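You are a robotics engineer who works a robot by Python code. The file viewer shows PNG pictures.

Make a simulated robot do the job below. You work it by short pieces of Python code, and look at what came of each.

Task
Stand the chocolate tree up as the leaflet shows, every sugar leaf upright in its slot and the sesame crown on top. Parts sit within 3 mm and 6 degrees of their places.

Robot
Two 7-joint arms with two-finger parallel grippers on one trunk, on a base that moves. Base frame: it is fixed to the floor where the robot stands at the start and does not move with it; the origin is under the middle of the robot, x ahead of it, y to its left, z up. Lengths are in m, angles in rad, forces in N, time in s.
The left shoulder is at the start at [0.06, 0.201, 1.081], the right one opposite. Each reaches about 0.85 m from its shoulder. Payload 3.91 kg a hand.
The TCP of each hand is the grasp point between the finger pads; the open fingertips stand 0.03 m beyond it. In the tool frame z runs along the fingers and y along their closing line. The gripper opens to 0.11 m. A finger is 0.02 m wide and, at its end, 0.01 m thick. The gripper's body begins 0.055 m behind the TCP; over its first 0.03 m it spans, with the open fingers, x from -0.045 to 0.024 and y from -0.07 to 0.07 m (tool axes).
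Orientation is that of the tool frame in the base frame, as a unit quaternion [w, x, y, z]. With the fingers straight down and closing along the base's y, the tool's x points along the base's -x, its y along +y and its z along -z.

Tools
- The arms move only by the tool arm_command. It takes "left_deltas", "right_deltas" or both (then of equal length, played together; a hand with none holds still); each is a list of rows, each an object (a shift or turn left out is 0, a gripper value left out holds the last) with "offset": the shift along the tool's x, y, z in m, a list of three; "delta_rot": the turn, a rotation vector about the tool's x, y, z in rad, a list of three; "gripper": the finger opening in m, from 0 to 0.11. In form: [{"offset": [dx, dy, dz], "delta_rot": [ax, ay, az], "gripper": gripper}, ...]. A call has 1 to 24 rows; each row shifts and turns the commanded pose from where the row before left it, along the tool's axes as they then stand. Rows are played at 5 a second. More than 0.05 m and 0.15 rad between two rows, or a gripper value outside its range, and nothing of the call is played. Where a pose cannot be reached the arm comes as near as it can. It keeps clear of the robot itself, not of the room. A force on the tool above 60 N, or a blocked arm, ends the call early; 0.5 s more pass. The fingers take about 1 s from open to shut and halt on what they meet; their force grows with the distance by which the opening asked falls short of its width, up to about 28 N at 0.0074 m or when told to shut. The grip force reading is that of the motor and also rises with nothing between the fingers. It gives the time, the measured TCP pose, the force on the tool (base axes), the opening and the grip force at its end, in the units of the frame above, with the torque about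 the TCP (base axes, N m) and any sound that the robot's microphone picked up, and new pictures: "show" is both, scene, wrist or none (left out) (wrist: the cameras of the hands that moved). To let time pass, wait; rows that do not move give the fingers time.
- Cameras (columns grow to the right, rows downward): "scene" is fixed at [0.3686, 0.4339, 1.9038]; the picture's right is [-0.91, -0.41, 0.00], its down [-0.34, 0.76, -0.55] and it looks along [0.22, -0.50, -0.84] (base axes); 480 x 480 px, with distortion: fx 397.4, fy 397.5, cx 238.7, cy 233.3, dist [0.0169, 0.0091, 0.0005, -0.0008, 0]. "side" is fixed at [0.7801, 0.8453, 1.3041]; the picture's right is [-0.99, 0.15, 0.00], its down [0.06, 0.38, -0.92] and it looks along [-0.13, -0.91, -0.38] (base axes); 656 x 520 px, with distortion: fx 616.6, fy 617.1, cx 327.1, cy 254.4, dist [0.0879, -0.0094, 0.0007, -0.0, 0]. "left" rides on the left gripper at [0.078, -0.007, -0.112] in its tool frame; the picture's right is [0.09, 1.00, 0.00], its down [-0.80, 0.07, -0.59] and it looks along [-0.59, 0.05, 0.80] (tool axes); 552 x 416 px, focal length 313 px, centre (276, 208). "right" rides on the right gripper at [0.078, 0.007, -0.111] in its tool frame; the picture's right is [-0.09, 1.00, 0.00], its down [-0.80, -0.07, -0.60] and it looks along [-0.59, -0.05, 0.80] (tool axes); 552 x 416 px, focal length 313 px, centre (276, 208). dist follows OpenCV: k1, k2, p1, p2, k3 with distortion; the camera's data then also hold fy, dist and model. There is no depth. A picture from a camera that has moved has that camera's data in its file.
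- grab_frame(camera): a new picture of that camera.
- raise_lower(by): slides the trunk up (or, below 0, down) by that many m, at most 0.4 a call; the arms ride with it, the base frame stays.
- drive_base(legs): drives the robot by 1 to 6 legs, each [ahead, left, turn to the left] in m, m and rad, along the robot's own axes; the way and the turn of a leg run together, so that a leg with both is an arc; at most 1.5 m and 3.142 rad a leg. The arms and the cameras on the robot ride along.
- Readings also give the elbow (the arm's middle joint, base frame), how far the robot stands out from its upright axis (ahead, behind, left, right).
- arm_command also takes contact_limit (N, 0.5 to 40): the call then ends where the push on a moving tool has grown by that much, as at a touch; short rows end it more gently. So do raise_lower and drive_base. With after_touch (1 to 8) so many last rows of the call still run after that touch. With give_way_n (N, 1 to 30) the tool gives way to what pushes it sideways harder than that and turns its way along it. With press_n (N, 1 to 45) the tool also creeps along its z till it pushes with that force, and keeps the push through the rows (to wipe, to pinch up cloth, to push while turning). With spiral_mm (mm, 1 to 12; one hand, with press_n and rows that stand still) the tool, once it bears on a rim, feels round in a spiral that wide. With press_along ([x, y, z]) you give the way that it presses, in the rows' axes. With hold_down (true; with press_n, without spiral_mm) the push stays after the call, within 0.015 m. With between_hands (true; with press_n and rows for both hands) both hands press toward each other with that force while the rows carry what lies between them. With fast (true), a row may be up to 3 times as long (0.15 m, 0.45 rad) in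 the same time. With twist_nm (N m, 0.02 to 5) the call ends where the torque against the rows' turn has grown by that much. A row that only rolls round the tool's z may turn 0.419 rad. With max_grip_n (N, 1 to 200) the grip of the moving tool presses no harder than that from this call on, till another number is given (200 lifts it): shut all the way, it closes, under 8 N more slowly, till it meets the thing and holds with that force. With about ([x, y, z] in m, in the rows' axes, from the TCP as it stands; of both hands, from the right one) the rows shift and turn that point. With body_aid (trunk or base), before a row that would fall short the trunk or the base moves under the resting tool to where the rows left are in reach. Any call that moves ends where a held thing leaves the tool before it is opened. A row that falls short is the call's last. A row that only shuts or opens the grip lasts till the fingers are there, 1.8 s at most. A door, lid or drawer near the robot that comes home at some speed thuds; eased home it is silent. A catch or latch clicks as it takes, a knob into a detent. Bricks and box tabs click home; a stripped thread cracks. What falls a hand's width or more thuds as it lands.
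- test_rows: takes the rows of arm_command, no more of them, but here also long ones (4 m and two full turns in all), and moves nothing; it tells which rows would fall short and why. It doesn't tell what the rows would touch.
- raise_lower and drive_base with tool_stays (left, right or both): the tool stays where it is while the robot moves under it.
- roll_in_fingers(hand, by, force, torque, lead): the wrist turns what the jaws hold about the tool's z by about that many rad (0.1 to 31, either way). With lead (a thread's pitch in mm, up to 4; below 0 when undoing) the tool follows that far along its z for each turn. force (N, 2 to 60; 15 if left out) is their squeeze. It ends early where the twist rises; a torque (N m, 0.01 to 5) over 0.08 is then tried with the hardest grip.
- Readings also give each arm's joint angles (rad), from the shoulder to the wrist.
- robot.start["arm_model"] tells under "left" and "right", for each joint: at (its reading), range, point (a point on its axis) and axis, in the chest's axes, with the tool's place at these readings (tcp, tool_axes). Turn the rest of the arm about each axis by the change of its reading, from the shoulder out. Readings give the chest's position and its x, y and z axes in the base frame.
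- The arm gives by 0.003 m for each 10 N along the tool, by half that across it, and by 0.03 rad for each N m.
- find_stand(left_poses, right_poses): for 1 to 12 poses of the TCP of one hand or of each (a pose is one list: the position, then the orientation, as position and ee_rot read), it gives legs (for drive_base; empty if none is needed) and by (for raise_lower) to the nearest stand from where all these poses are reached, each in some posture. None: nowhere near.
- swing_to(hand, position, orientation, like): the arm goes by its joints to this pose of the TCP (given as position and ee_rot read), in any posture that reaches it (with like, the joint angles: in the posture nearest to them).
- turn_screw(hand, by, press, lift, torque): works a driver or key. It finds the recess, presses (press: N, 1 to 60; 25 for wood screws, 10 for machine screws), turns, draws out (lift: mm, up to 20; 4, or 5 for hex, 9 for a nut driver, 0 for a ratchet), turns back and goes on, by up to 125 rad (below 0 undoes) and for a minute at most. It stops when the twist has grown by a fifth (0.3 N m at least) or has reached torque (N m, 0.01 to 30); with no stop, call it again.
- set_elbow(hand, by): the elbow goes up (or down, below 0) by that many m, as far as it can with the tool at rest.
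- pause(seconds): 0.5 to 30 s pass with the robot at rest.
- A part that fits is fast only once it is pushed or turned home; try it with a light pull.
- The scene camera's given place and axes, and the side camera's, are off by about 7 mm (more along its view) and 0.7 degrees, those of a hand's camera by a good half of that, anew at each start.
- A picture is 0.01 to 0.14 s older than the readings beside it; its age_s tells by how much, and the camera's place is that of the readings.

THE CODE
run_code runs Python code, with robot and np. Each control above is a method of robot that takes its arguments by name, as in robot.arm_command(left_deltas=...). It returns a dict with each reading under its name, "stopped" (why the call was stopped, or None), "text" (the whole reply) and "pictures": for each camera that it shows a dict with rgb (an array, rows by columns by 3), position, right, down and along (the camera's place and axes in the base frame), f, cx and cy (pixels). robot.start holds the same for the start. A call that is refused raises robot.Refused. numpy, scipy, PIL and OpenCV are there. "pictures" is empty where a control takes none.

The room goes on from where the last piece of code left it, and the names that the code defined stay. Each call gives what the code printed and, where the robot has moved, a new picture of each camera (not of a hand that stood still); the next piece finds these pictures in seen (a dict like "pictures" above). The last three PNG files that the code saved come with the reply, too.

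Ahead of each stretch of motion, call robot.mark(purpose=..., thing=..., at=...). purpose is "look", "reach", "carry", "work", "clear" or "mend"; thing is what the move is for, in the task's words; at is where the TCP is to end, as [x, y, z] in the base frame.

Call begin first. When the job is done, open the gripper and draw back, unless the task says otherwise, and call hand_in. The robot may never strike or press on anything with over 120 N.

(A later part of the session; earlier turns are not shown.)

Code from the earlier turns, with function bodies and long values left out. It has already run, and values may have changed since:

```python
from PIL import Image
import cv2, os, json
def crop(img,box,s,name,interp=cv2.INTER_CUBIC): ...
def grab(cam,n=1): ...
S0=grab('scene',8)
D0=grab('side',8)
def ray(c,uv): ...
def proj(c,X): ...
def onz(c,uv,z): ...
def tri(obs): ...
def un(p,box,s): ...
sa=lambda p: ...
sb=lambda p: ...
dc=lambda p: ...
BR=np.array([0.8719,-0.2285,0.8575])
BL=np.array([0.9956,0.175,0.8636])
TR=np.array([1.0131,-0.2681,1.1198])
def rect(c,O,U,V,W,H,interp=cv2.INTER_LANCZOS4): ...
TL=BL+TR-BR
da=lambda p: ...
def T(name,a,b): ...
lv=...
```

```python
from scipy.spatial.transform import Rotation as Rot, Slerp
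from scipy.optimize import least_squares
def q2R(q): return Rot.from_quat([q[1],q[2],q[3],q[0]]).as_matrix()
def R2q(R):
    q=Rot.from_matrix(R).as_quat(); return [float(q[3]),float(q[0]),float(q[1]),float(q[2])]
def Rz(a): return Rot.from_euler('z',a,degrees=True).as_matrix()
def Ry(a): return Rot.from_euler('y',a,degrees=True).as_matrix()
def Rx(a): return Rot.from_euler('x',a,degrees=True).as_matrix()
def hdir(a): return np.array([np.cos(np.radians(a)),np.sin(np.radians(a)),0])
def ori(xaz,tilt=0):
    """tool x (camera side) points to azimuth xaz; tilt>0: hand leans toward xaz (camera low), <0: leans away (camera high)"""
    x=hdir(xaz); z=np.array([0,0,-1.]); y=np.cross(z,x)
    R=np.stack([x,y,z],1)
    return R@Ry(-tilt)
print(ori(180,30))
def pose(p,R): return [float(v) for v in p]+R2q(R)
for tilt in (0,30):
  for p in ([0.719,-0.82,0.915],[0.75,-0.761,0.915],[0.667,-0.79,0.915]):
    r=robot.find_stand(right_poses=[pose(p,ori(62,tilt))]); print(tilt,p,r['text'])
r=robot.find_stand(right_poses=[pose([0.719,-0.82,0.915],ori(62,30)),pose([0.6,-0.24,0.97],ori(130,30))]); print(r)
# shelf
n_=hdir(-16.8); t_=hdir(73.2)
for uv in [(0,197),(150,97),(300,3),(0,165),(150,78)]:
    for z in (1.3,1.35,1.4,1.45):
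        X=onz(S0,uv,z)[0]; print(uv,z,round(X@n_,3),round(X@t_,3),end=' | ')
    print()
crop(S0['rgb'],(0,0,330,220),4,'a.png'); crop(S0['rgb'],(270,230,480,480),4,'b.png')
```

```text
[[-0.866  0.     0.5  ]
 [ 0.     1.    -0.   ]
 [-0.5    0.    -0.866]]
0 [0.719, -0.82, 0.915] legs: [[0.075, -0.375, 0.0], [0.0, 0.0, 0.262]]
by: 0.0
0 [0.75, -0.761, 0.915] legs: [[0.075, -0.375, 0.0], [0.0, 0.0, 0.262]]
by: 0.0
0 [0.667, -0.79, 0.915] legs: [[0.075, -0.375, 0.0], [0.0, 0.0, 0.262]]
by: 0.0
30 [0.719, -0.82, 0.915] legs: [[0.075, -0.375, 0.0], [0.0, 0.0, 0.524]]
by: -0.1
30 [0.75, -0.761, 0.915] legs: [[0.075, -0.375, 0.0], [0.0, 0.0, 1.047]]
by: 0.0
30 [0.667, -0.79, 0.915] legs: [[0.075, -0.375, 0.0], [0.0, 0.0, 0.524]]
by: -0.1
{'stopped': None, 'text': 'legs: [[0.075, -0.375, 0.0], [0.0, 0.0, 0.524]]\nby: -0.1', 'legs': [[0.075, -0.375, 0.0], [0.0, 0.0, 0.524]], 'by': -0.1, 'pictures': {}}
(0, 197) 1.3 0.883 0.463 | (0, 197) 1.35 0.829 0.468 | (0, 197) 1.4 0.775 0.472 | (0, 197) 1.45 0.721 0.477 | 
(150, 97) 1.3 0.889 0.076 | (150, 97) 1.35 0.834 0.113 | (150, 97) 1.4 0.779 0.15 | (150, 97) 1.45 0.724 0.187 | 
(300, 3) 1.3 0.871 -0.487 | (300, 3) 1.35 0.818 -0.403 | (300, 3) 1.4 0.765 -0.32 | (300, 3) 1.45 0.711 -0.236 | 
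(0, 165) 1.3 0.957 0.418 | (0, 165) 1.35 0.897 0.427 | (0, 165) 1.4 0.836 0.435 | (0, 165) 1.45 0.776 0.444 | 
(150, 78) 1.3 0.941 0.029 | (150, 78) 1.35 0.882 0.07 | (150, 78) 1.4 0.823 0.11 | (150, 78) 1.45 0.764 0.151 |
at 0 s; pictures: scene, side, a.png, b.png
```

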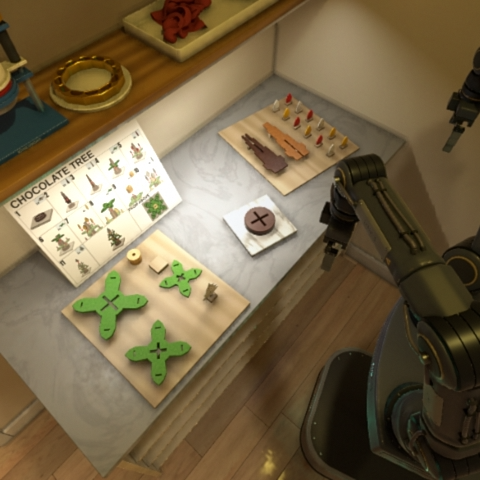

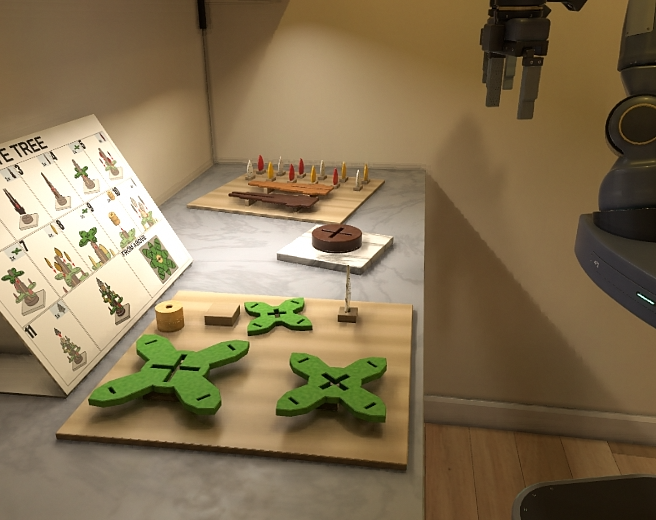

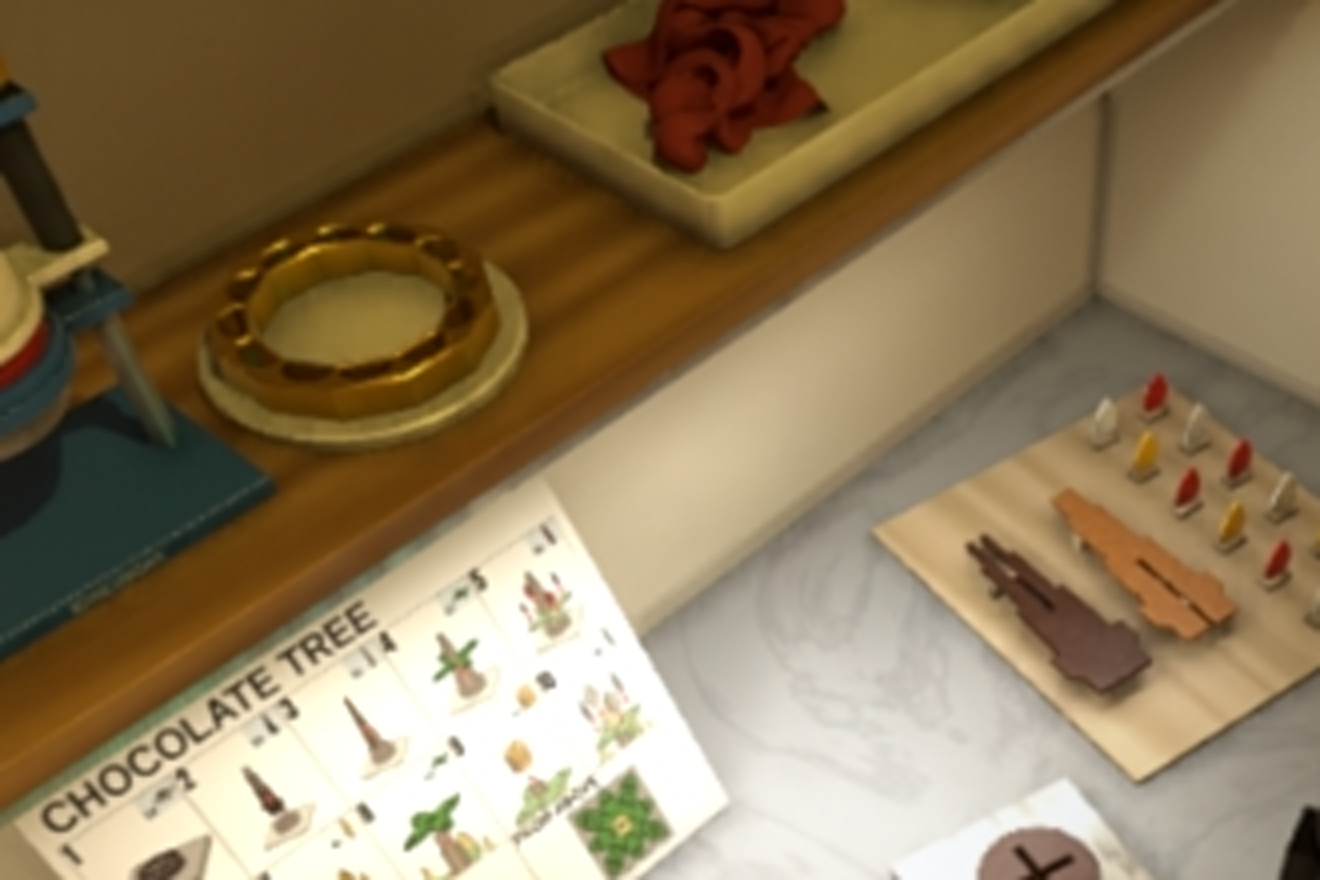

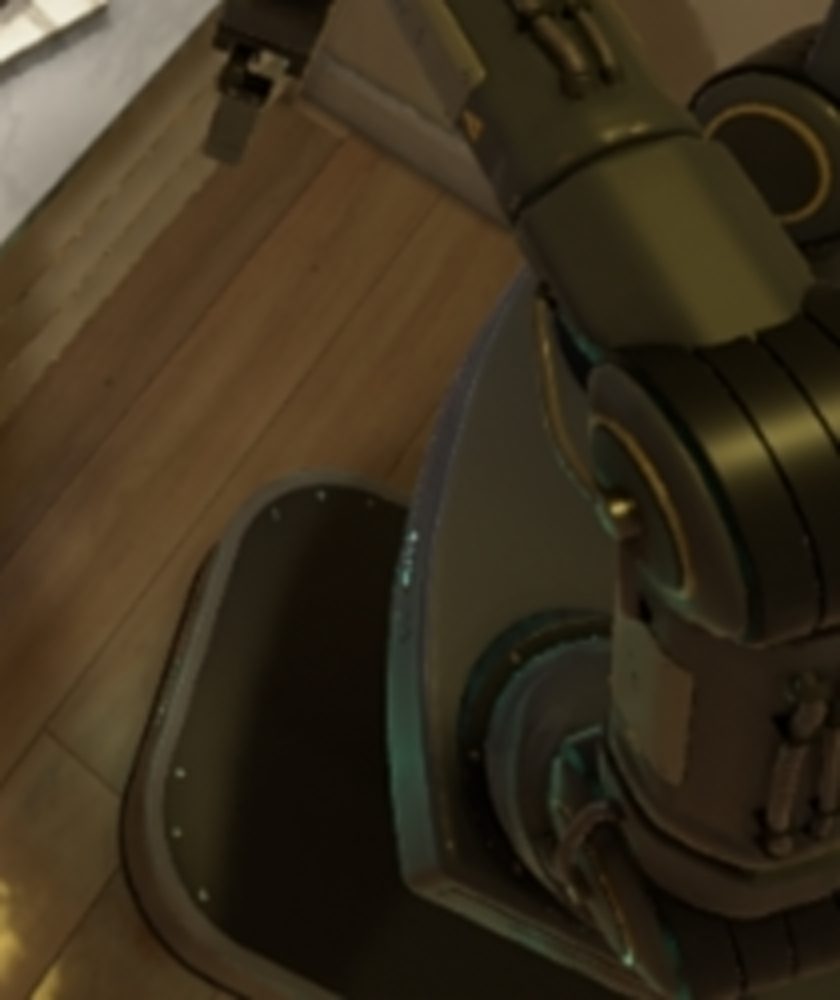

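```python
for uv in [(32,73.5),(122,27)]:
    d=ray(S0,uv)[0]; t=(1.095-S0['position']@n_)/(d@n_); print('shelf back',S0['position']+t*d)
crop(D0['rgb'],(490,180,656,520),3.5,'a.png')
s2=lambda p:un(p,(270,230),4)
out=[(122,830),(150,700),(200,575),(215,545),(260,485),(310,468),(370,480),(410,498),(135,900),(190,975),(240,998)]
for z in (0.1,0.2,0.3):
    print(z,np.round(onz(S0,[s2(p) for p in out],z)[:,:2],3).tolist())
    print('  side',np.round(onz(D0,[(513,517),(515,497),(528,484),(560,480),(600,477),(650,474)],z)[:,:2],3).tolist())
ch=[(405,885),(388,750),(400,560),(440,410),(525,265)]
for z in (0.85,0.9,0.95):
    print(z,np.round(onz(S0,[s2(p) for p in ch],z)[:,:2],3).tolist())
    print('  side',np.round(onz(D0,[(582,215),(576,250),(590,285),(620,310),(655,335)],z)[:,:2],3).tolist())
```

```text
shelf back [ 1.1148 -0.0962  1.346 ]
shelf back [ 1.0403 -0.3429  1.3427]
0.1 [[0.22, 0.158], [0.233, 0.031], [0.225, -0.113], [0.219, -0.15], [0.193, -0.235], [0.147, -0.277], [0.081, -0.292], [0.035, -0.291], [0.188, 0.211], [0.119, 0.248], [0.07, 0.246]]
  side [[0.145, -0.28], [0.112, -0.342], [0.058, -0.382], [-0.033, -0.386], [-0.145, -0.384], [-0.283, -0.38]]
0.2 [[0.228, 0.173], [0.241, 0.053], [0.232, -0.082], [0.228, -0.118], [0.203, -0.198], [0.159, -0.238], [0.097, -0.252], [0.054, -0.25], [0.198, 0.223], [0.133, 0.259], [0.087, 0.257]]
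  side [[0.198, -0.187], [0.167, -0.244], [0.118, -0.28], [0.034, -0.283], [-0.068, -0.282], [-0.195, -0.278]]
0.3 [[0.237, 0.189], [0.248, 0.076], [0.24, -0.052], [0.236, -0.085], [0.212, -0.161], [0.171, -0.198], [0.113, -0.211], [0.072, -0.21], [0.208, 0.236], [0.147, 0.269], [0.103, 0.267]]
  side [[0.251, -0.093], [0.223, -0.145], [0.178, -0.178], [0.102, -0.181], [0.009, -0.18], [-0.107, -0.176]]
0.85 [[0.123, 0.232], [0.15, 0.166], [0.17, 0.052], [0.17, -0.056], [0.139, -0.187]]
  side [[0.017, -0.394], [0.138, -0.198], [0.196, -0.046], [0.2, 0.046], [0.196, 0.124]]
0.9 [[0.135, 0.241], [0.16, 0.178], [0.179, 0.071], [0.179, -0.033], [0.15, -0.157]]
  side [[0.101, -0.257], [0.208, -0.084], [0.26, 0.052], [0.264, 0.134], [0.26, 0.204]]
0.95 [[0.147, 0.251], [0.17, 0.191], [0.189, 0.089], [0.188, -0.01], [0.161, -0.128]]
  side [[0.185, -0.121], [0.279, 0.031], [0.325, 0.15], [0.327, 0.222], [0.324, 0.283]]
at 0 s; pictures: a.png
```

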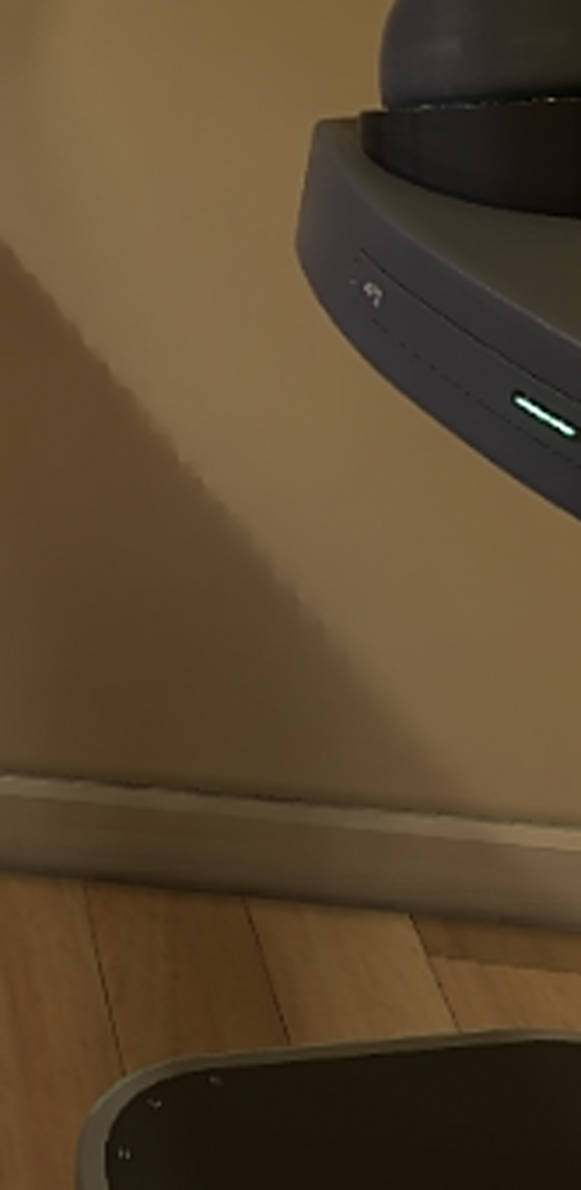

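```python
AM=robot.start['arm_model']
def fk(h,q,full=False):
    m=AM[h]; R=np.eye(3); t=np.zeros(3); pts=[];axs=[]
    for i in range(7):
        a=np.array(m['axis'][i]); a=a/np.linalg.norm(a); p=np.array(m['point'][i])
        pts.append(R@p+t); axs.append(R@a)
        Ri=cv2.Rodrigues(a*(q[i]-m['at'][i]))[0]
        t=t+R@(p-Ri@p); R=R@Ri
    P_=R@np.array(m['tcp'])+t; Rt=R@np.array(m['tool_axes']).T
    return (P_,Rt,np.array(pts),np.array(axs)) if full else (P_,Rt)
def ik(h,p,R,q0,it=100):
    rg=np.array(AM[h]['range']); q=np.array(q0,float)
    for k in range(it):
        P_,Rt,pts,axs=fk(h,q,True)
        e=np.r_[p-P_,0.2*cv2.Rodrigues(R@Rt.T)[0].ravel()]
        if np.linalg.norm(e)<3e-4: break
        J=np.r_[np.cross(axs,P_-pts).T,0.2*axs.T]
        free=np.ones(7)
        for _ in range(2):
            Jf=J*free
            dq=Jf.T@np.linalg.solve(Jf@Jf.T+2e-4*np.eye(6),e)
            free=np.where(((q+dq<rg[:,0]+.02)&(dq<0))|((q+dq>rg[:,1]-.02)&(dq>0)),0,free)
        q=np.clip(q+dq*min(1,0.4/max(abs(dq).max(),1e-9)),rg[:,0]+.02,rg[:,1]-.02)
    return q,np.linalg.norm(e)
def stand(n0,t0,phi,z=1.081):
    c=n0*n_+t0*t_; c[2]=z; return c,Rz(-16.8+phi)
def sols(h,st,p,R,N=14,seed=0):
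    c,Rc=st; rs=np.random.RandomState(seed); rg=np.array(AM[h]['range']); out=[]
    for k in range(N):
        q0=np.array(AM[h]['at'])+rs.randn(7)*[.5,.4,.5,.2,.8,.5,1.5]*(k>0)
        q,e=ik(h,Rc.T@(np.array(p)-c),Rc.T@R,np.clip(q0,rg[:,0]+.1,rg[:,1]-.1))
        if e<1e-3:
            m=np.minimum(q-rg[:,0],rg[:,1]-q).min(); el=c+Rc@fk(h,q,True)[2][3]
            out.append((m,q,el))
    out.sort(key=lambda a:-a[0]); return out
TREE=np.array([0.6025,-0.2413,0])
def at(z,r=0,a=0): return TREE+hdir(a)*r+[0,0,z]
C=stand(0.205,-0.2,0); A=stand(0.15,-0.275,35)
print(C[0],A[0])
tests=[('right','dark pick',[0.685,-0.506,0.9],ori(-28,20)),('right','light pick',[0.64,-0.595,0.9],ori(-28,20)),
('right','dark ins -32',at(0.96,-0.018,-32),ori(-32,-70)),('right','ins 58 lo',at(0.96,-0.018,58),ori(58,-70)),('right','ins 58 hi',at(1.18,-0.018,58),ori(58,-70)),('right','ins -32 hi',at(1.18,-0.018,-32),ori(-32,-70)),
('right','leaf far',[0.719,-0.82,0.925],ori(62,30)),('right','leaf far w',[0.75,-0.761,0.925],ori(62,30)),('right','leaf y',[0.698,-0.734,0.925],ori(62,30)),('right','leaf near',[0.456,-0.68,0.925],ori(62,30))]
for a,l in ((13,103),(193,103),(103,193),(283,193)): tests.append(('right',f'red {a}',at(0.98,0.076,a),ori(l,30)))
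for a,l in ((-32,58),(148,58),(58,148),(238,148)): tests.append(('right',f'yel {a}',at(1.05,0.06,a),ori(l,30)))
for a,l in ((13,103),(193,103),(103,193),(283,193)): tests.append(('right',f'wh {a}',at(1.13,0.045,a),ori(l,30)))
tests+=[('left','big pick',np.array([0.868,0.182,0.9])+0.075*hdir(208),ori(28,-35)),('left','big put',at(0.94,0.075,193),ori(13,-35)),('left','big hi',at(1.12,0.075,193),ori(13,-35)),
('left','mid pick',np.array([0.6815,0.241,0.9])+0.065*hdir(211),ori(31,-35)),('left','mid put',at(1.12,0.065,148),ori(-32,-35)),
('left','cap',[0.888,0.03,0.9],ori(180,0)),('left','cap30',[0.888,0.03,0.9],ori(180,30)),('left','small',[0.736,0.03,0.895],ori(180,0)),('left','top',at(1.15),ori(148,0))]
for h,nm,p,R in tests:
    s=''
    for st in (C,A):
        o=sols(h,st,p,R,8)
        s+=(f' | {o[0][0]:.2f} {np.round(o[0][1],1)} el t={o[0][2]@t_:.2f} z={o[0][2][2]:.2f}' if o else ' | none')
    print(nm,s)
```

```text
[ 0.1384 -0.2507  1.081 ] [ 0.0641 -0.3066  1.081 ]
dark pick  | 0.40 [-0.1  1.3  0.3  0.7 -0.5  1.6 -2.6] el t=-0.41 z=1.17 | 0.53 [ 0.6  1.   0.4  1.  -0.5  1.4 -2.5] el t=-0.45 z=1.21
light pick  | 0.39 [ 0.2  1.2  0.5  0.9 -0.7  1.6 -2.6] el t=-0.50 z=1.18 | 0.47 [ 1.   1.   0.9  1.2 -0.9  1.5 -2.4] el t=-0.55 z=1.18
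dark ins -32  | 0.79 [-1.2  1.2 -0.1  1.7 -1.5  1.2 -0.6] el t=-0.16 z=1.29 | 0.86 [-1.   1.2 -0.6  1.7 -1.2  1.  -0.6] el t=-0.14 z=1.29
ins 58 lo  | 0.68 [ 0.   1.   0.5  2.   2.1  0.4 -0.1] el t=-0.47 z=1.25 | 0.53 [ 0.2  0.7 -0.   2.1  2.2  0.8  0. ] el t=-0.38 z=1.31
ins 58 hi  | 0.81 [-0.9  0.5 -0.5  1.8  1.5  0.7  1.2] el t=-0.39 z=1.41 | 0.67 [0.9 0.3 1.1 2.  1.  0.2 1.4] el t=-0.52 z=1.36
ins -32 hi  | 0.78 [-1.5  0.8 -0.4  1.5 -1.2  1.2 -1.2] el t=-0.24 z=1.38 | 0.67 [-1.1  0.7 -0.5  1.6 -1.2  1.3 -1.2] el t=-0.26 z=1.39
leaf far  | none | 0.38 [ 0.5  1.4 -1.9  0.4 -2.1 -1.5 -1.7] el t=-0.38 z=1.09
leaf far w  | none | 0.22 [ 0.5  1.3 -0.9  0.3  0.1  1.6  1.7] el t=-0.39 z=1.13
leaf y  | 0.38 [-0.1  1.4 -0.3  0.4 -0.6  1.5  1.8] el t=-0.41 z=1.16 | 0.73 [ 0.4  1.  -0.5  0.9 -0.4  1.3  1.9] el t=-0.38 z=1.23
leaf near  | 0.75 [-0.4  0.7 -0.6  1.9 -0.7  0.9  2.2] el t=-0.41 z=1.35 | 0.57 [-0.4  1.3 -1.7  2.  -2.3 -0.9 -2.2] el t=-0.16 z=1.21
red 13  | 0.47 [-1.   1.5 -0.7  0.6 -0.1  1.5  1.8] el t=-0.14 z=1.21 | 0.49 [-0.5  1.2 -0.3  0.8 -0.5  1.5  2.1] el t=-0.18 z=1.25
red 193  | 0.84 [-1.4  1.1 -0.6  1.5 -0.1  1.2  2. ] el t=-0.17 z=1.32 | 0.52 [-0.6  0.8 -0.2  1.6 -0.6  1.3  2.5] el t=-0.24 z=1.34
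red 103  | 1.03 [-1.   0.9 -0.   1.6 -0.8  0.5  1.1] el t=-0.26 z=1.35 | 0.93 [-0.1  0.8  0.5  1.7 -1.4  0.9  1.5] el t=-0.31 z=1.31
red 283  | 0.87 [-0.9  0.8 -0.4  1.8 -0.2  0.3  0.2] el t=-0.30 z=1.37 | 0.73 [-1.   0.9 -1.2  1.9  1.   0.4 -0.7] el t=-0.22 z=1.36
yel -32  | none | none
yel 148  | 0.12 [-1.2  1.4 -0.9  0.8  0.3  1.9  2.5] el t=-0.13 z=1.26 | 0.03 [ 2.2 -1.4  1.6  1.   0.7  1.9  2.3] el t=-0.10 z=1.22
yel 58  | 0.94 [-1.2  1.1 -0.4  1.2 -0.4  1.1  1.4] el t=-0.20 z=1.33 | 0.84 [-0.6  0.8 -0.2  1.3 -0.7  1.2  1.6] el t=-0.24 z=1.34
yel 238  | 0.98 [-1.2  0.8 -0.5  1.7 -0.5  0.9  1.4] el t=-0.28 z=1.39 | 0.84 [-0.3  0.5  0.2  1.8 -1.   1.2  1.9] el t=-0.36 z=1.38
wh 13  | 0.21 [-1.1  1.3 -0.8  0.5  0.   1.8  1.7] el t=-0.15 z=1.26 | 0.26 [-0.8  1.2 -1.3  0.8  0.3  1.7  1.6] el t=-0.13 z=1.27
wh 193  | 0.23 [ 1.6 -1.2  1.9  1.1  0.3  1.6  1.5] el t=-0.14 z=1.29 | 0.26 [ 2.  -1.2  1.7  1.2  0.3  1.6  1.6] el t=-0.15 z=1.31
wh 103  | 1.12 [-0.9  0.7  0.1  1.5 -0.6  0.9  0.7] el t=-0.34 z=1.39 | 1.09 [-0.6  0.5 -0.1  1.6 -0.7  0.9  0.9] el t=-0.35 z=1.39
wh 283  | 1.10 [-1.1  0.6 -0.5  1.6 -0.1  0.7  0.2] el t=-0.33 z=1.40 | 0.97 [ 0.1  0.4  0.6  1.7 -0.9  1.   0.9] el t=-0.43 z=1.38
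big pick  | 1.09 [ 1.1  0.8  0.8  1.5 -1.7  0.7 -1.9] el t=0.29 z=1.22 | none
big put  | 0.35 [-0.9  0.7 -0.4  2.3 -1.4  0.6 -0.8] el t=-0.06 z=1.39 | 0.86 [-0.7  0.9  0.1  1.8 -1.4  0.7 -1.3] el t=-0.03 z=1.34
big hi  | 0.60 [-0.5  0.2  0.3  2.1 -1.   1.2 -1.4] el t=0.09 z=1.40 | 1.06 [-0.8  0.6  0.1  1.6 -0.9  0.9 -1.9] el t=-0.03 z=1.39
mid pick  | 0.65 [ 0.3  0.5 -0.8  2.  -0.9 -0.2 -2.3] el t=0.15 z=1.34 | 0.78 [ 0.4  1.   0.5  1.2 -1.4  0.6 -2.2] el t=0.22 z=1.21
mid put  | 0.44 [-1.8  0.8 -2.1  2.2  0.9  0.9  2.1] el t=-0.15 z=1.38 | 0.77 [-1.2  0.7 -0.9  1.6  0.7  0.8  2.2] el t=-0.11 z=1.40
cap  | 0.26 [ 0.4  1.2  0.1  0.3 -0.4  1.5 -0.1] el t=0.17 z=1.14 | none
cap30  | 1.14 [ 0.4  0.9 -0.1  1.2 -0.3  0.5 -0. ] el t=0.18 z=1.25 | none
small  | 1.14 [ 0.2  0.7 -0.4  1.4 -0.1  0.9 -0.2] el t=0.14 z=1.30 | none
top  | 0.57 [-0.4  0.3 -0.1  1.5 -0.3  1.4  0.1] el t=0.07 z=1.40 | 0.24 [-0.8  1.1 -0.7  0.5  0.3  1.8 -0.4] el t=-0.09 z=1.30
at 0 s; pictures: none, as the robot has not moved
```

```python
ST={k:robot.start[k] for k in robot.start if k not in('pictures','arm_model')}
LOG=[]
def cur(h): return np.array(ST[h+'_position'],float),q2R(ST[h+'_ee_rot'])
CMD={h:cur(h) for h in('left','right')}
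def upd(r):
    for k in r:
        if k!='pictures': ST[k]=r[k]
    return r
def rv(R): return cv2.Rodrigues(np.array(R,float))[0].ravel()
def ex(v): return cv2.Rodrigues(np.array(v,float))[0]
def dense(p0,R0,wps,blend=0.04):
    """polyline through wps (p,R[,blend]) with rounded corners; returns dense list of (p,R,u)"""
    Ps=[np.array(p0,float)]+[np.array(w[0],float) for w in wps]; Rs=[R0]+[w[1] for w in wps]
    n=len(wps)
    def lin(u):
        i=min(int(u),n-1); f=u-i
        return Ps[i]+(Ps[i+1]-Ps[i])*f, Rs[i]@ex(rv(Rs[i].T@Rs[i+1])*f)
    L=[max(np.linalg.norm(Ps[i+1]-Ps[i]),0.3*np.linalg.norm(rv(Rs[i].T@Rs[i+1])),1e-6) for i in range(n)]
    out=[]
    for u in np.linspace(0,n,60*n+1):
        k=int(round(u)); done=False
        if 0<k<n:
            b=wps[k-1][2] if len(wps[k-1])>2 else blend
            a0=min(.5,b/L[k-1]); a1=min(.5,b/L[k])
            if b>0 and k-a0<u<k+a1:
                s=.5*(u-(k-a0))/a0 if u<k else .5+.5*(u-k)/a1
                (pa,Ra),(pb,Rb)=lin(k-a0),lin(k+a1)
                p=(1-s)**2*pa+2*s*(1-s)*Ps[k]+s*s*pb
                R=Rs[k]@ex((1-s)**2*rv(Rs[k].T@Ra)+s*s*rv(Rs[k].T@Rb)); done=True
        if not done: p,R=lin(u)
        out.append((p,R,u))
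    return out
def cost(D,v,w):
    return np.r_[0,np.cumsum([max(np.linalg.norm(D[i+1][0]-D[i][0])/v,np.linalg.norm(rv(D[i][1].T@D[i+1][1]))/w,1e-9) for i in range(len(D)-1)])]
def mkrows(h,wps,v=0.04,w=0.135,grip=None,N=None,start=None,ease=True,gspan=(0,1)):
    p0,R0=start if start is not None else CMD[h]
    D=dense(p0,R0,wps); s=cost(D,v,w)
    if N is None: N=nrows(s[-1],ease)
    wt=np.ones(N)
    if ease:
        for i,f in enumerate((.4,.75)):
            if i<N: wt[i]=min(wt[i],f); wt[N-1-i]=min(wt[N-1-i],f)
    ss=np.cumsum(wt)/wt.sum()*s[-1]
    rows=[];p,R=p0,R0; g0=ST[h+'_grip_width']
    for k,x in enumerate(ss):
        i=min(max(np.searchsorted(s,x)-1,0),len(D)-2); f=min(1,(x-s[i])/(s[i+1]-s[i]))
        pn=D[i][0]+(D[i+1][0]-D[i][0])*f; Rn=D[i][1]@ex(rv(D[i][1].T@D[i+1][1])*f)
        row={'offset':(R.T@(pn-p)).tolist(),'delta_rot':rv(R.T@Rn).tolist()}
        if grip is not None and k>=gspan[0]*(N-1): row['gripper']=float(grip)
        rows.append(row); p,R=pn,Rn
    return rows
def nrows(S,ease=True):
    if not ease: return max(1,int(np.ceil(S)))
    for N in range(1,200):
        wt=np.ones(N)
        for i,f in enumerate((.4,.75)):
            if i<N: wt[i]=min(wt[i],f); wt[N-1-i]=min(wt[N-1-i],f)
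        if wt.sum()>=S: return N
def need(h,wps,v=0.04,w=0.135): return nrows(cost(dense(*CMD[h],wps),v,w)[-1])
def show(h):
    p,R=cur(h); pc,Rc=CMD[h]
    print(h,'t',ST['time_s'],'p',p,'err mm',np.round((p-pc)*1e3,1),'deg',np.round(np.degrees(rv(R@Rc.T)),2),'F',ST[h+'_ft_force'],'M',ST[h+'_moment'],'g',ST[h+'_grip_width'],ST[h+'_grasp_force'],'q',np.round(ST[h+'_joint angles'],2),'el',ST[h+'_elbow'],'stop',ST['stopped'])
def test(**k):
    a={h+'_deltas':v for h,v in k.items()}
    print(robot.test_rows(**a)['text'])
def go(h,wps,v=0.04,w=0.135,grip=None,gspan=(0,1),ease=True,dry=False,extra=0,verbose=False,**kw):
    rows=mkrows(h,wps,v,w,grip,ease=ease,gspan=gspan)+[{}]*extra
    if dry:
        print(len(rows),'rows'); 
        if len(rows)>24: rows=mkrows(h,wps,v,w,grip,N=24)
        test(**{h:rows}); return
    assert len(rows)<=24,len(rows)
    r=upd(robot.arm_command(**{h+'_deltas':rows},**kw))
    CMD[h]=(np.array(wps[-1][0],float),wps[-1][1]); show(h)
    if r['stopped'] or verbose: print(r['text'])
    if r['stopped']: CMD[h]=cur(h)
    return r
def snap(h,n=3,tag=''):
    c=grab(h,n); c['tcp'],c['R']=cur(h); c['cmd']=CMD[h]; c['hand']=h; c['tag']=tag; c['q']=list(ST[h+'_joint angles']); c['g']=ST[h+'_grip_width']; c['id']=len(LOG)
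    LOG.append(c)
    print('snap',c['id'],h,tag,'cam in tool',np.round(c['R'].T@(c['position']-c['tcp'])*1e3,2))
    return c
snap('left',3,'start'); snap('right',3,'start')
wl=[([0.36,0.30,1.13],ori(180,0))]
wr=[([0.40,-0.22,1.13],ori(215,0))]
N=max(need('left',wl),need('right',wr)); print(N)
rl=mkrows('left',wl,N=N); rr=mkrows('right',wr,N=N,grip=0.08)
test(left=rl,right=rr)
```

```text
snap 0 left start cam in tool [  76.91   -6.25 -112.2 ]
snap 1 right start cam in tool [  77.32    7.52 -110.93]
12
every row is in reach
at 0 s; pictures: scene, side
```

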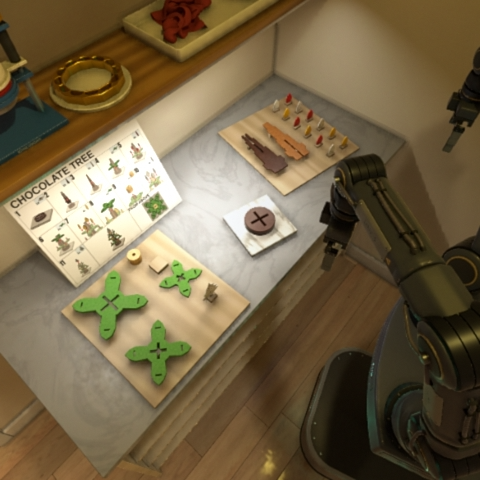

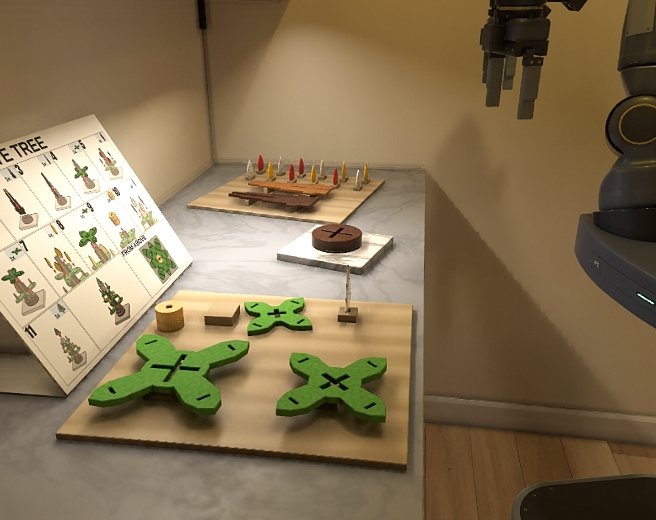

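```python
robot.mark(purpose='reach',thing='dark trunk half',at=[0.40,-0.22,1.13])
r=upd(robot.arm_command(left_deltas=rl,right_deltas=rr))
CMD['left']=(np.array(wl[0][0]),wl[0][1]); CMD['right']=(np.array(wr[0][0]),wr[0][1])
print(r['text']); show('left'); show('right')
snap('left',3,'pre'); snap('right',3,'pre')
S1=grab('scene',4); D1=grab('side',4)
```

```text
time_s: 3.6
left_position: [0.3594, 0.3014, 1.1325]
left_ee_rot: [-0.001, -0.001, 1.0, 0.001]
left_ft_force: [-0.8, 0.4, 0.1]
left_moment: [0.04, -0.01, -0.02]
left_grip_width: 0.1098
left_grasp_force: 0.0
left_joint angles: [-0.316, -0.024, -0.326, 1.796, -0.367, 1.379, 0.063]
left_elbow: [0.0486, 0.3204, 1.3986]
right_position: [0.3978, -0.2177, 1.13]
right_ee_rot: [0.002, -0.302, 0.953, -0.002]
right_ft_force: [0.4, -0.4, 1.2]
right_moment: [0.03, -0.01, -0.02]
right_grip_width: 0.08
right_grasp_force: 0.0
right_joint angles: [0.016, 0.134, 0.253, 1.73, -0.386, 1.375, -0.284]
right_elbow: [0.1071, -0.3136, 1.3941]
left joints allow a turn about the tool's z of: [2.967, -2.793]
right joints allow a turn about the tool's z of: [3.316, -2.793]
trunk travel left (down, up): [-0.525, 0.065]
robot x, y, heading: [-0.0012, 0.0028, 0.004]
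stands out: [0.45, 0.287, 0.382, 0.387]
chest position: [0.0009, -0.0, 1.0799]
chest axes: [[1.0, 0.0, -0.0011], [0.0, 1.0, -0.0001], [0.0011, 0.0001, 1.0]]
left t 3.6 p [0.3594 0.3014 1.1325] err mm [-0.6  1.4  2.5] deg [0.11 0.11 0.11] F [-0.8, 0.4, 0.1] M [0.04, -0.01, -0.02] g 0.1098 0.0 q [-0.32 -0.02 -0.33  1.8  -0.37  1.38  0.06] el [0.0486, 0.3204, 1.3986] stop None
right t 3.6 p [ 0.3978 -0.2177  1.13  ] err mm [-2.2  2.3  0. ] deg [-0.15 -0.29  0.17] F [0.4, -0.4, 1.2] M [0.03, -0.01, -0.02] g 0.08 0.0 q [ 0.02  0.13  0.25  1.73 -0.39  1.38 -0.28] el [0.1071, -0.3136, 1.3941] stop None
snap 2 left pre cam in tool [  77.74   -7.12 -110.66]
snap 3 right pre cam in tool [  78.26    6.71 -111.24]
at 4 s; pictures: scene, right, left, side
```

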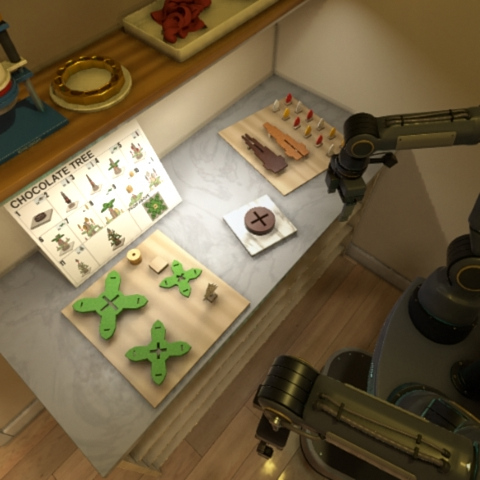

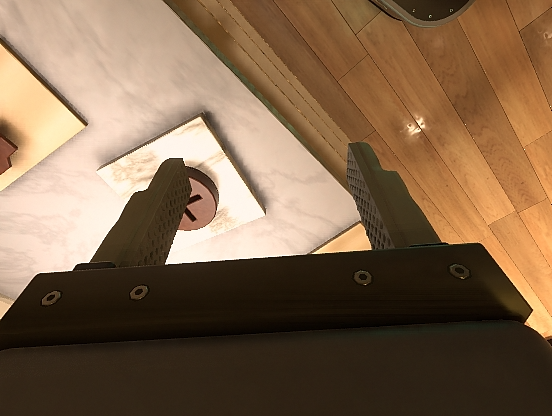

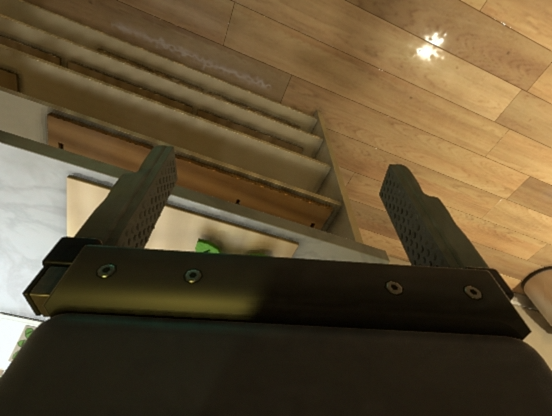

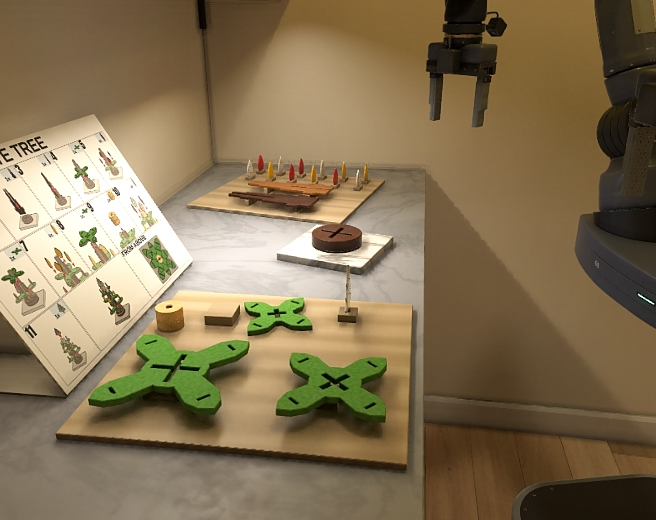

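```python
crop(LOG[0]['rgb'],(0,0,552,260),2.6,'a.png'); crop(LOG[2]['rgb'],(0,0,552,290),2.6,'b.png'); crop(S1['rgb'],(100,220,380,480),4,'c.png')
def nz(c,uv):
    d=ray(c,uv)[0]; return np.array([c['position']@n_,c['position'][2]]),np.array([d@n_,d[2]])
def isect(a,b):
    (p,d),(q,e)=a,b; t=np.linalg.solve(np.array([d,-e]).T,q-p); return p+t[0]*d
print('handle',isect(nz(LOG[0],(245,116)),nz(LOG[2],(52,114))))
print('floor line',onz(LOG[2],[(318,112),(200,68)],0)@n_)
```

```text
handle [0.5459 0.6428]
floor line [0.5252 0.5398]
at 4 s; pictures: a.png, b.png, c.png
```

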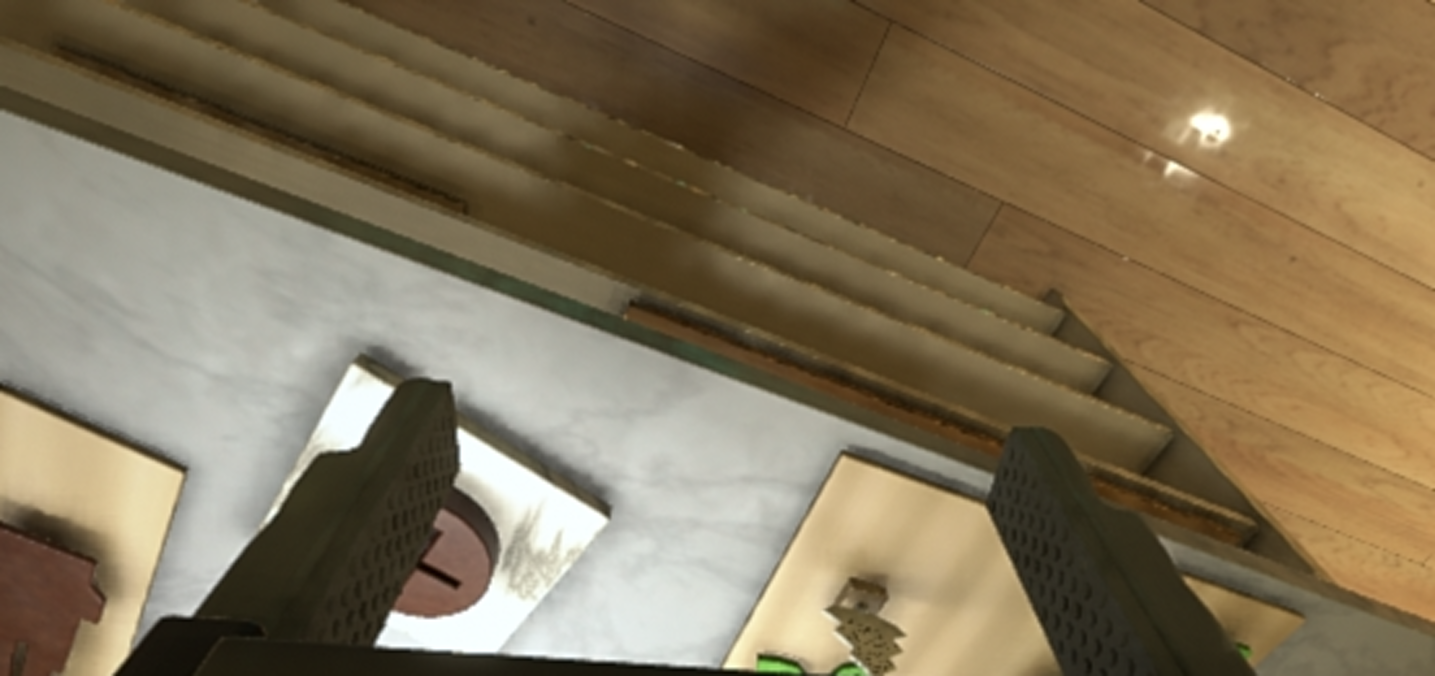

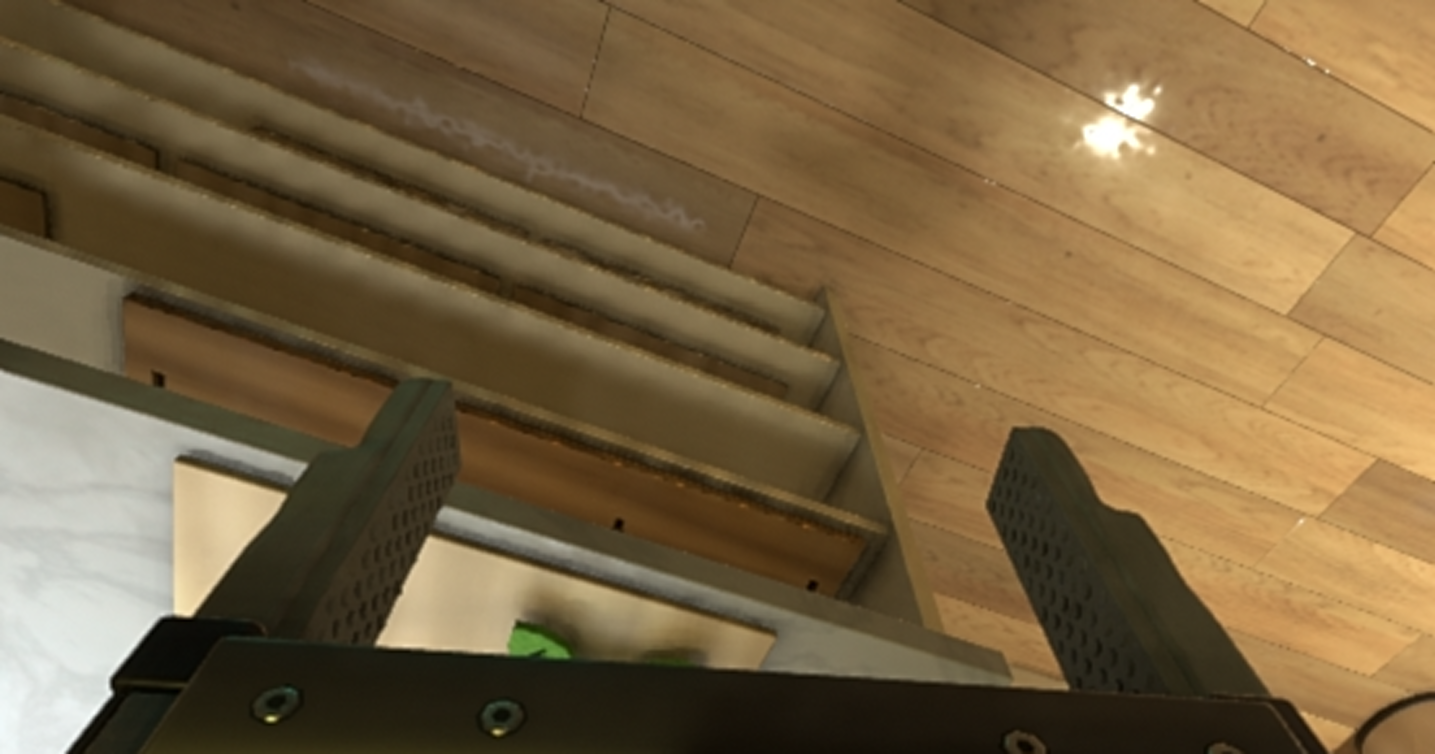

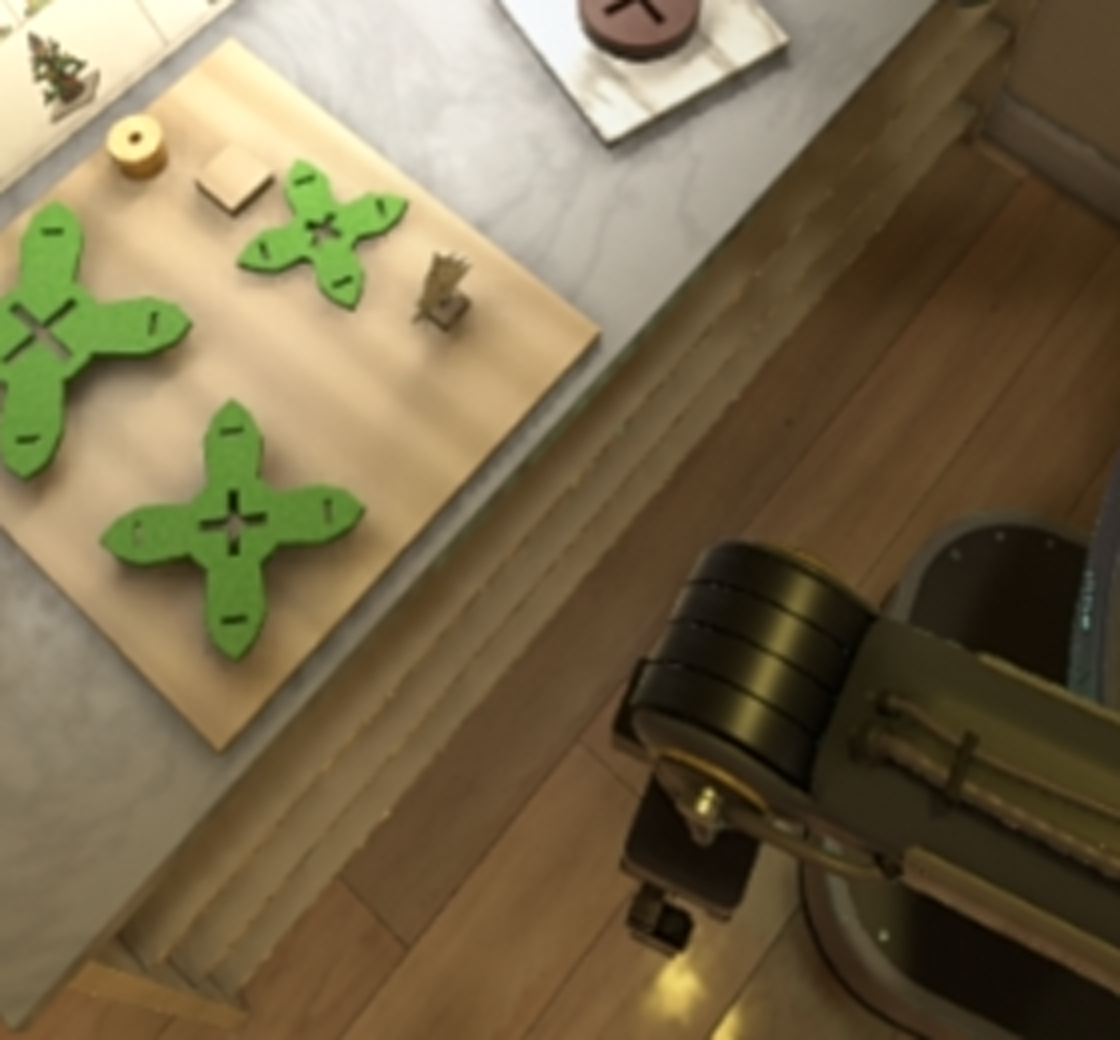

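```python
u=lambda p:un(p,(0,0),2.6); s3=lambda p:un(p,(100,220),4)
for a,b in (((1053,290),(825,288)),((1066,310),(828,308)),((1112,362),(840,361)),((1172,430),(860,430)),((1256,524),(886,527))):
    X,e=tri([(LOG[0],u(a)),(LOG[2],u(b))]); print(X,X@n_,e)
X,e=tri([(LOG[0],u((1053,290))),(LOG[2],u((825,288))),(S1,s3((243,1020)))]); print(X,X@n_,e)
tests2=[t for t in tests if not t[1].startswith('yel -32') and not t[1].startswith('yel 148')]+[('right','yel -32',at(1.05,.06,-32),ori(238,30)),('right','yel 148',at(1.05,.06,148),ori(238,30))]
B=stand(0.218,-0.225,20); print(B[0])
for h,nm,p,R in tests2:
    o=sols(h,B,p,R,8)
    print(nm,(f' | {o[0][0]:.2f} {np.round(o[0][1],1)} el t={o[0][2]@t_:.2f} z={o[0][2][2]:.2f}' if o else ' | none'))
```

```text
[0.6952 0.4974 0.0026] 0.5218181145257325 [array([ 0.1, -0.4]), array([-0. ,  0.4])]
[0.7005 0.4949 0.0751] 0.5276188826729146 [array([ 0.1, -0.5]), array([-0. ,  0.5])]
[0.6989 0.4886 0.2692] 0.527867547122827 [array([ 0.1, -0.6]), array([-0. ,  0.7])]
[0.702  0.4894 0.4484] 0.5305765465877047 [array([ 0.1, -1. ]), array([-0.1,  1.1])]
[0.702  0.4868 0.6355] 0.531325340217522 [array([ 0. , -1.6]), array([-0. ,  1.6])]
[0.6927 0.4999 0.0004] 0.5186240845196476 [array([ 0.7, -1.1]), array([ 0.6, -0.4]), array([-0.9, -1.8])]
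[ 0.1437 -0.2784  1.081 ]
dark pick  | 0.60 [ 0.4  1.   0.5  1.2 -0.6  1.4 -2.4] el t=-0.47 z=1.22
light pick  | 0.45 [ 0.6  0.8  0.5  1.3 -0.6  1.4 -2.5] el t=-0.52 z=1.24
dark ins -32  | 0.84 [-1.3  1.2 -0.5  1.8 -1.2  1.1 -0.6] el t=-0.13 z=1.30
ins 58 lo  | 0.42 [ 0.1  0.8  0.2  2.2  2.3  0.8 -0.2] el t=-0.41 z=1.31
ins 58 hi  | 0.57 [0.1 0.2 0.5 2.1 1.4 0.3 1.1] el t=-0.49 z=1.39
ins -32 hi  | 0.77 [-1.5  0.8 -0.7  1.7  2.1 -1.2  1.9] el t=-0.25 z=1.39
leaf far  | 0.68 [ 0.2  1.1 -0.7  0.7 -0.2  1.3  1.7] el t=-0.40 z=1.20
leaf far w  | 0.61 [ 0.2  1.1 -0.4  0.6 -0.5  1.4  1.9] el t=-0.40 z=1.20
leaf y  | 0.86 [-0.   1.  -0.7  1.1 -0.3  1.2  1.9] el t=-0.35 z=1.25
leaf near  | 0.51 [-0.1  0.4 -0.6  2.1 -0.9  0.8  2.5] el t=-0.43 z=1.38
red 13  | 0.63 [-1.   1.3 -0.9  1.   0.   1.4  1.9] el t=-0.12 z=1.26
red 193  | 0.65 [-1.1  0.9 -0.4  1.7 -0.4  1.2  2.4] el t=-0.21 z=1.36
red 103  | 0.84 [-0.8  0.8  0.   1.8 -1.1  0.6  1.4] el t=-0.27 z=1.37
red 283  | 0.62 [-0.9  0.6 -0.6  2.  -0.5  0.2  0.7] el t=-0.31 z=1.39
yel 58  | 1.00 [-1.2  1.  -0.7  1.4 -0.3  1.   1.4] el t=-0.19 z=1.35
yel 238  | 0.79 [-0.5  0.6  0.3  1.9 -1.   1.2  2. ] el t=-0.36 z=1.38
wh 13  | 0.34 [-1.1  1.1 -0.8  0.9 -0.1  1.7  1.8] el t=-0.17 z=1.32
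wh 193  | 0.46 [-1.3  0.9 -0.9  1.3 -0.1  1.5  1.9] el t=-0.21 z=1.37
wh 103  | 1.00 [-1.   0.5 -0.2  1.7 -0.6  0.9  0.9] el t=-0.34 z=1.41
wh 283  | 0.88 [-0.5  0.3  0.1  1.8 -0.7  0.9  0.8] el t=-0.42 z=1.40
big pick  | 0.89 [ 0.7  1.1  0.8  1.2 -1.7  0.9 -2.1] el t=0.28 z=1.16
big put  | 0.50 [-1.1  0.8 -0.3  2.2 -1.3  0.5 -1. ] el t=-0.08 z=1.38
big hi  | 0.72 [-0.6  0.4  0.4  1.9 -1.   1.1 -1.5] el t=0.06 z=1.40
mid pick  | 0.83 [ 0.6  0.6  0.1  1.8 -1.8  0.3 -1.6] el t=0.22 z=1.31
mid put  | 0.49 [-1.8  0.5 -1.5  2.1  0.6  0.7  2.4] el t=-0.07 z=1.41
cap  | none
cap30  | 0.73 [ 0.2  1.2  0.3  0.8 -0.7  0.7  0.1] el t=0.19 z=1.18
small  | 0.97 [ 0.   1.  -0.2  1.1 -0.2  1.  -0.1] el t=0.15 z=1.26
top  | 0.52 [-0.6  0.6  0.   1.3 -0.3  1.5  0. ] el t=0.04 z=1.38
yel -32  | 0.95 [ 0.   0.6  0.5  1.7 -0.4  0.7 -0.3] el t=-0.43 z=1.35
yel 148  | 0.70 [-1.5  1.  -1.4  1.9  1.3  1.  -1.4] el t=-0.19 z=1.34
at 4 s; pictures: none, as the robot has not moved
```

```python
robot.mark(purpose='reach',thing='dark trunk half',at=[0.554,-0.474,1.13])
r=upd(robot.drive_base(legs=[[0.136,-0.282,0.056]]))
print(r['text'])
for h in CMD: CMD[h]=cur(h)
snap('left',3,'B0'); snap('right',3,'B0')
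S2=grab('scene',4); D2=grab('side',4)
```

```text
time_s: 6.1
left_position: [0.4879, 0.0398, 1.1326]
left_ee_rot: [0.0, -0.029, 1.0, 0.0]
left_ft_force: [0.7, 0.1, -0.1]
left_moment: [-0.03, 0.0, 0.0]
left_grip_width: 0.1098
left_grasp_force: 0.1
left_joint angles: [-0.318, -0.023, -0.325, 1.794, -0.365, 1.381, 0.063]
left_elbow: [0.1799, 0.0455, 1.4012]
right_position: [0.5564, -0.4759, 1.1313]
right_ee_rot: [0.002, -0.328, 0.945, -0.002]
right_ft_force: [0.1, -0.2, -0.1]
right_moment: [-0.01, 0.0, 0.0]
right_grip_width: 0.08
right_grasp_force: 0.1
right_joint angles: [0.016, 0.136, 0.253, 1.73, -0.386, 1.375, -0.284]
right_elbow: [0.2709, -0.59, 1.3957]
trunk travel left (down, up): [-0.525, 0.065]
robot x, y, heading: [0.1443, -0.2797, 0.058]
stands out: [0.45, 0.287, 0.381, 0.387]
chest position: [0.1465, -0.2785, 1.0801]
chest axes: [[0.9983, 0.0575, -0.0013], [-0.0575, 0.9983, 0.0001], [0.0013, 0.0, 1.0]]
snap 4 left B0 cam in tool [  78.01   -6.49 -110.7 ]
snap 5 right B0 cam in tool [  78.03    6.59 -111.23]
at 6 s; pictures: scene, right, left, side
```

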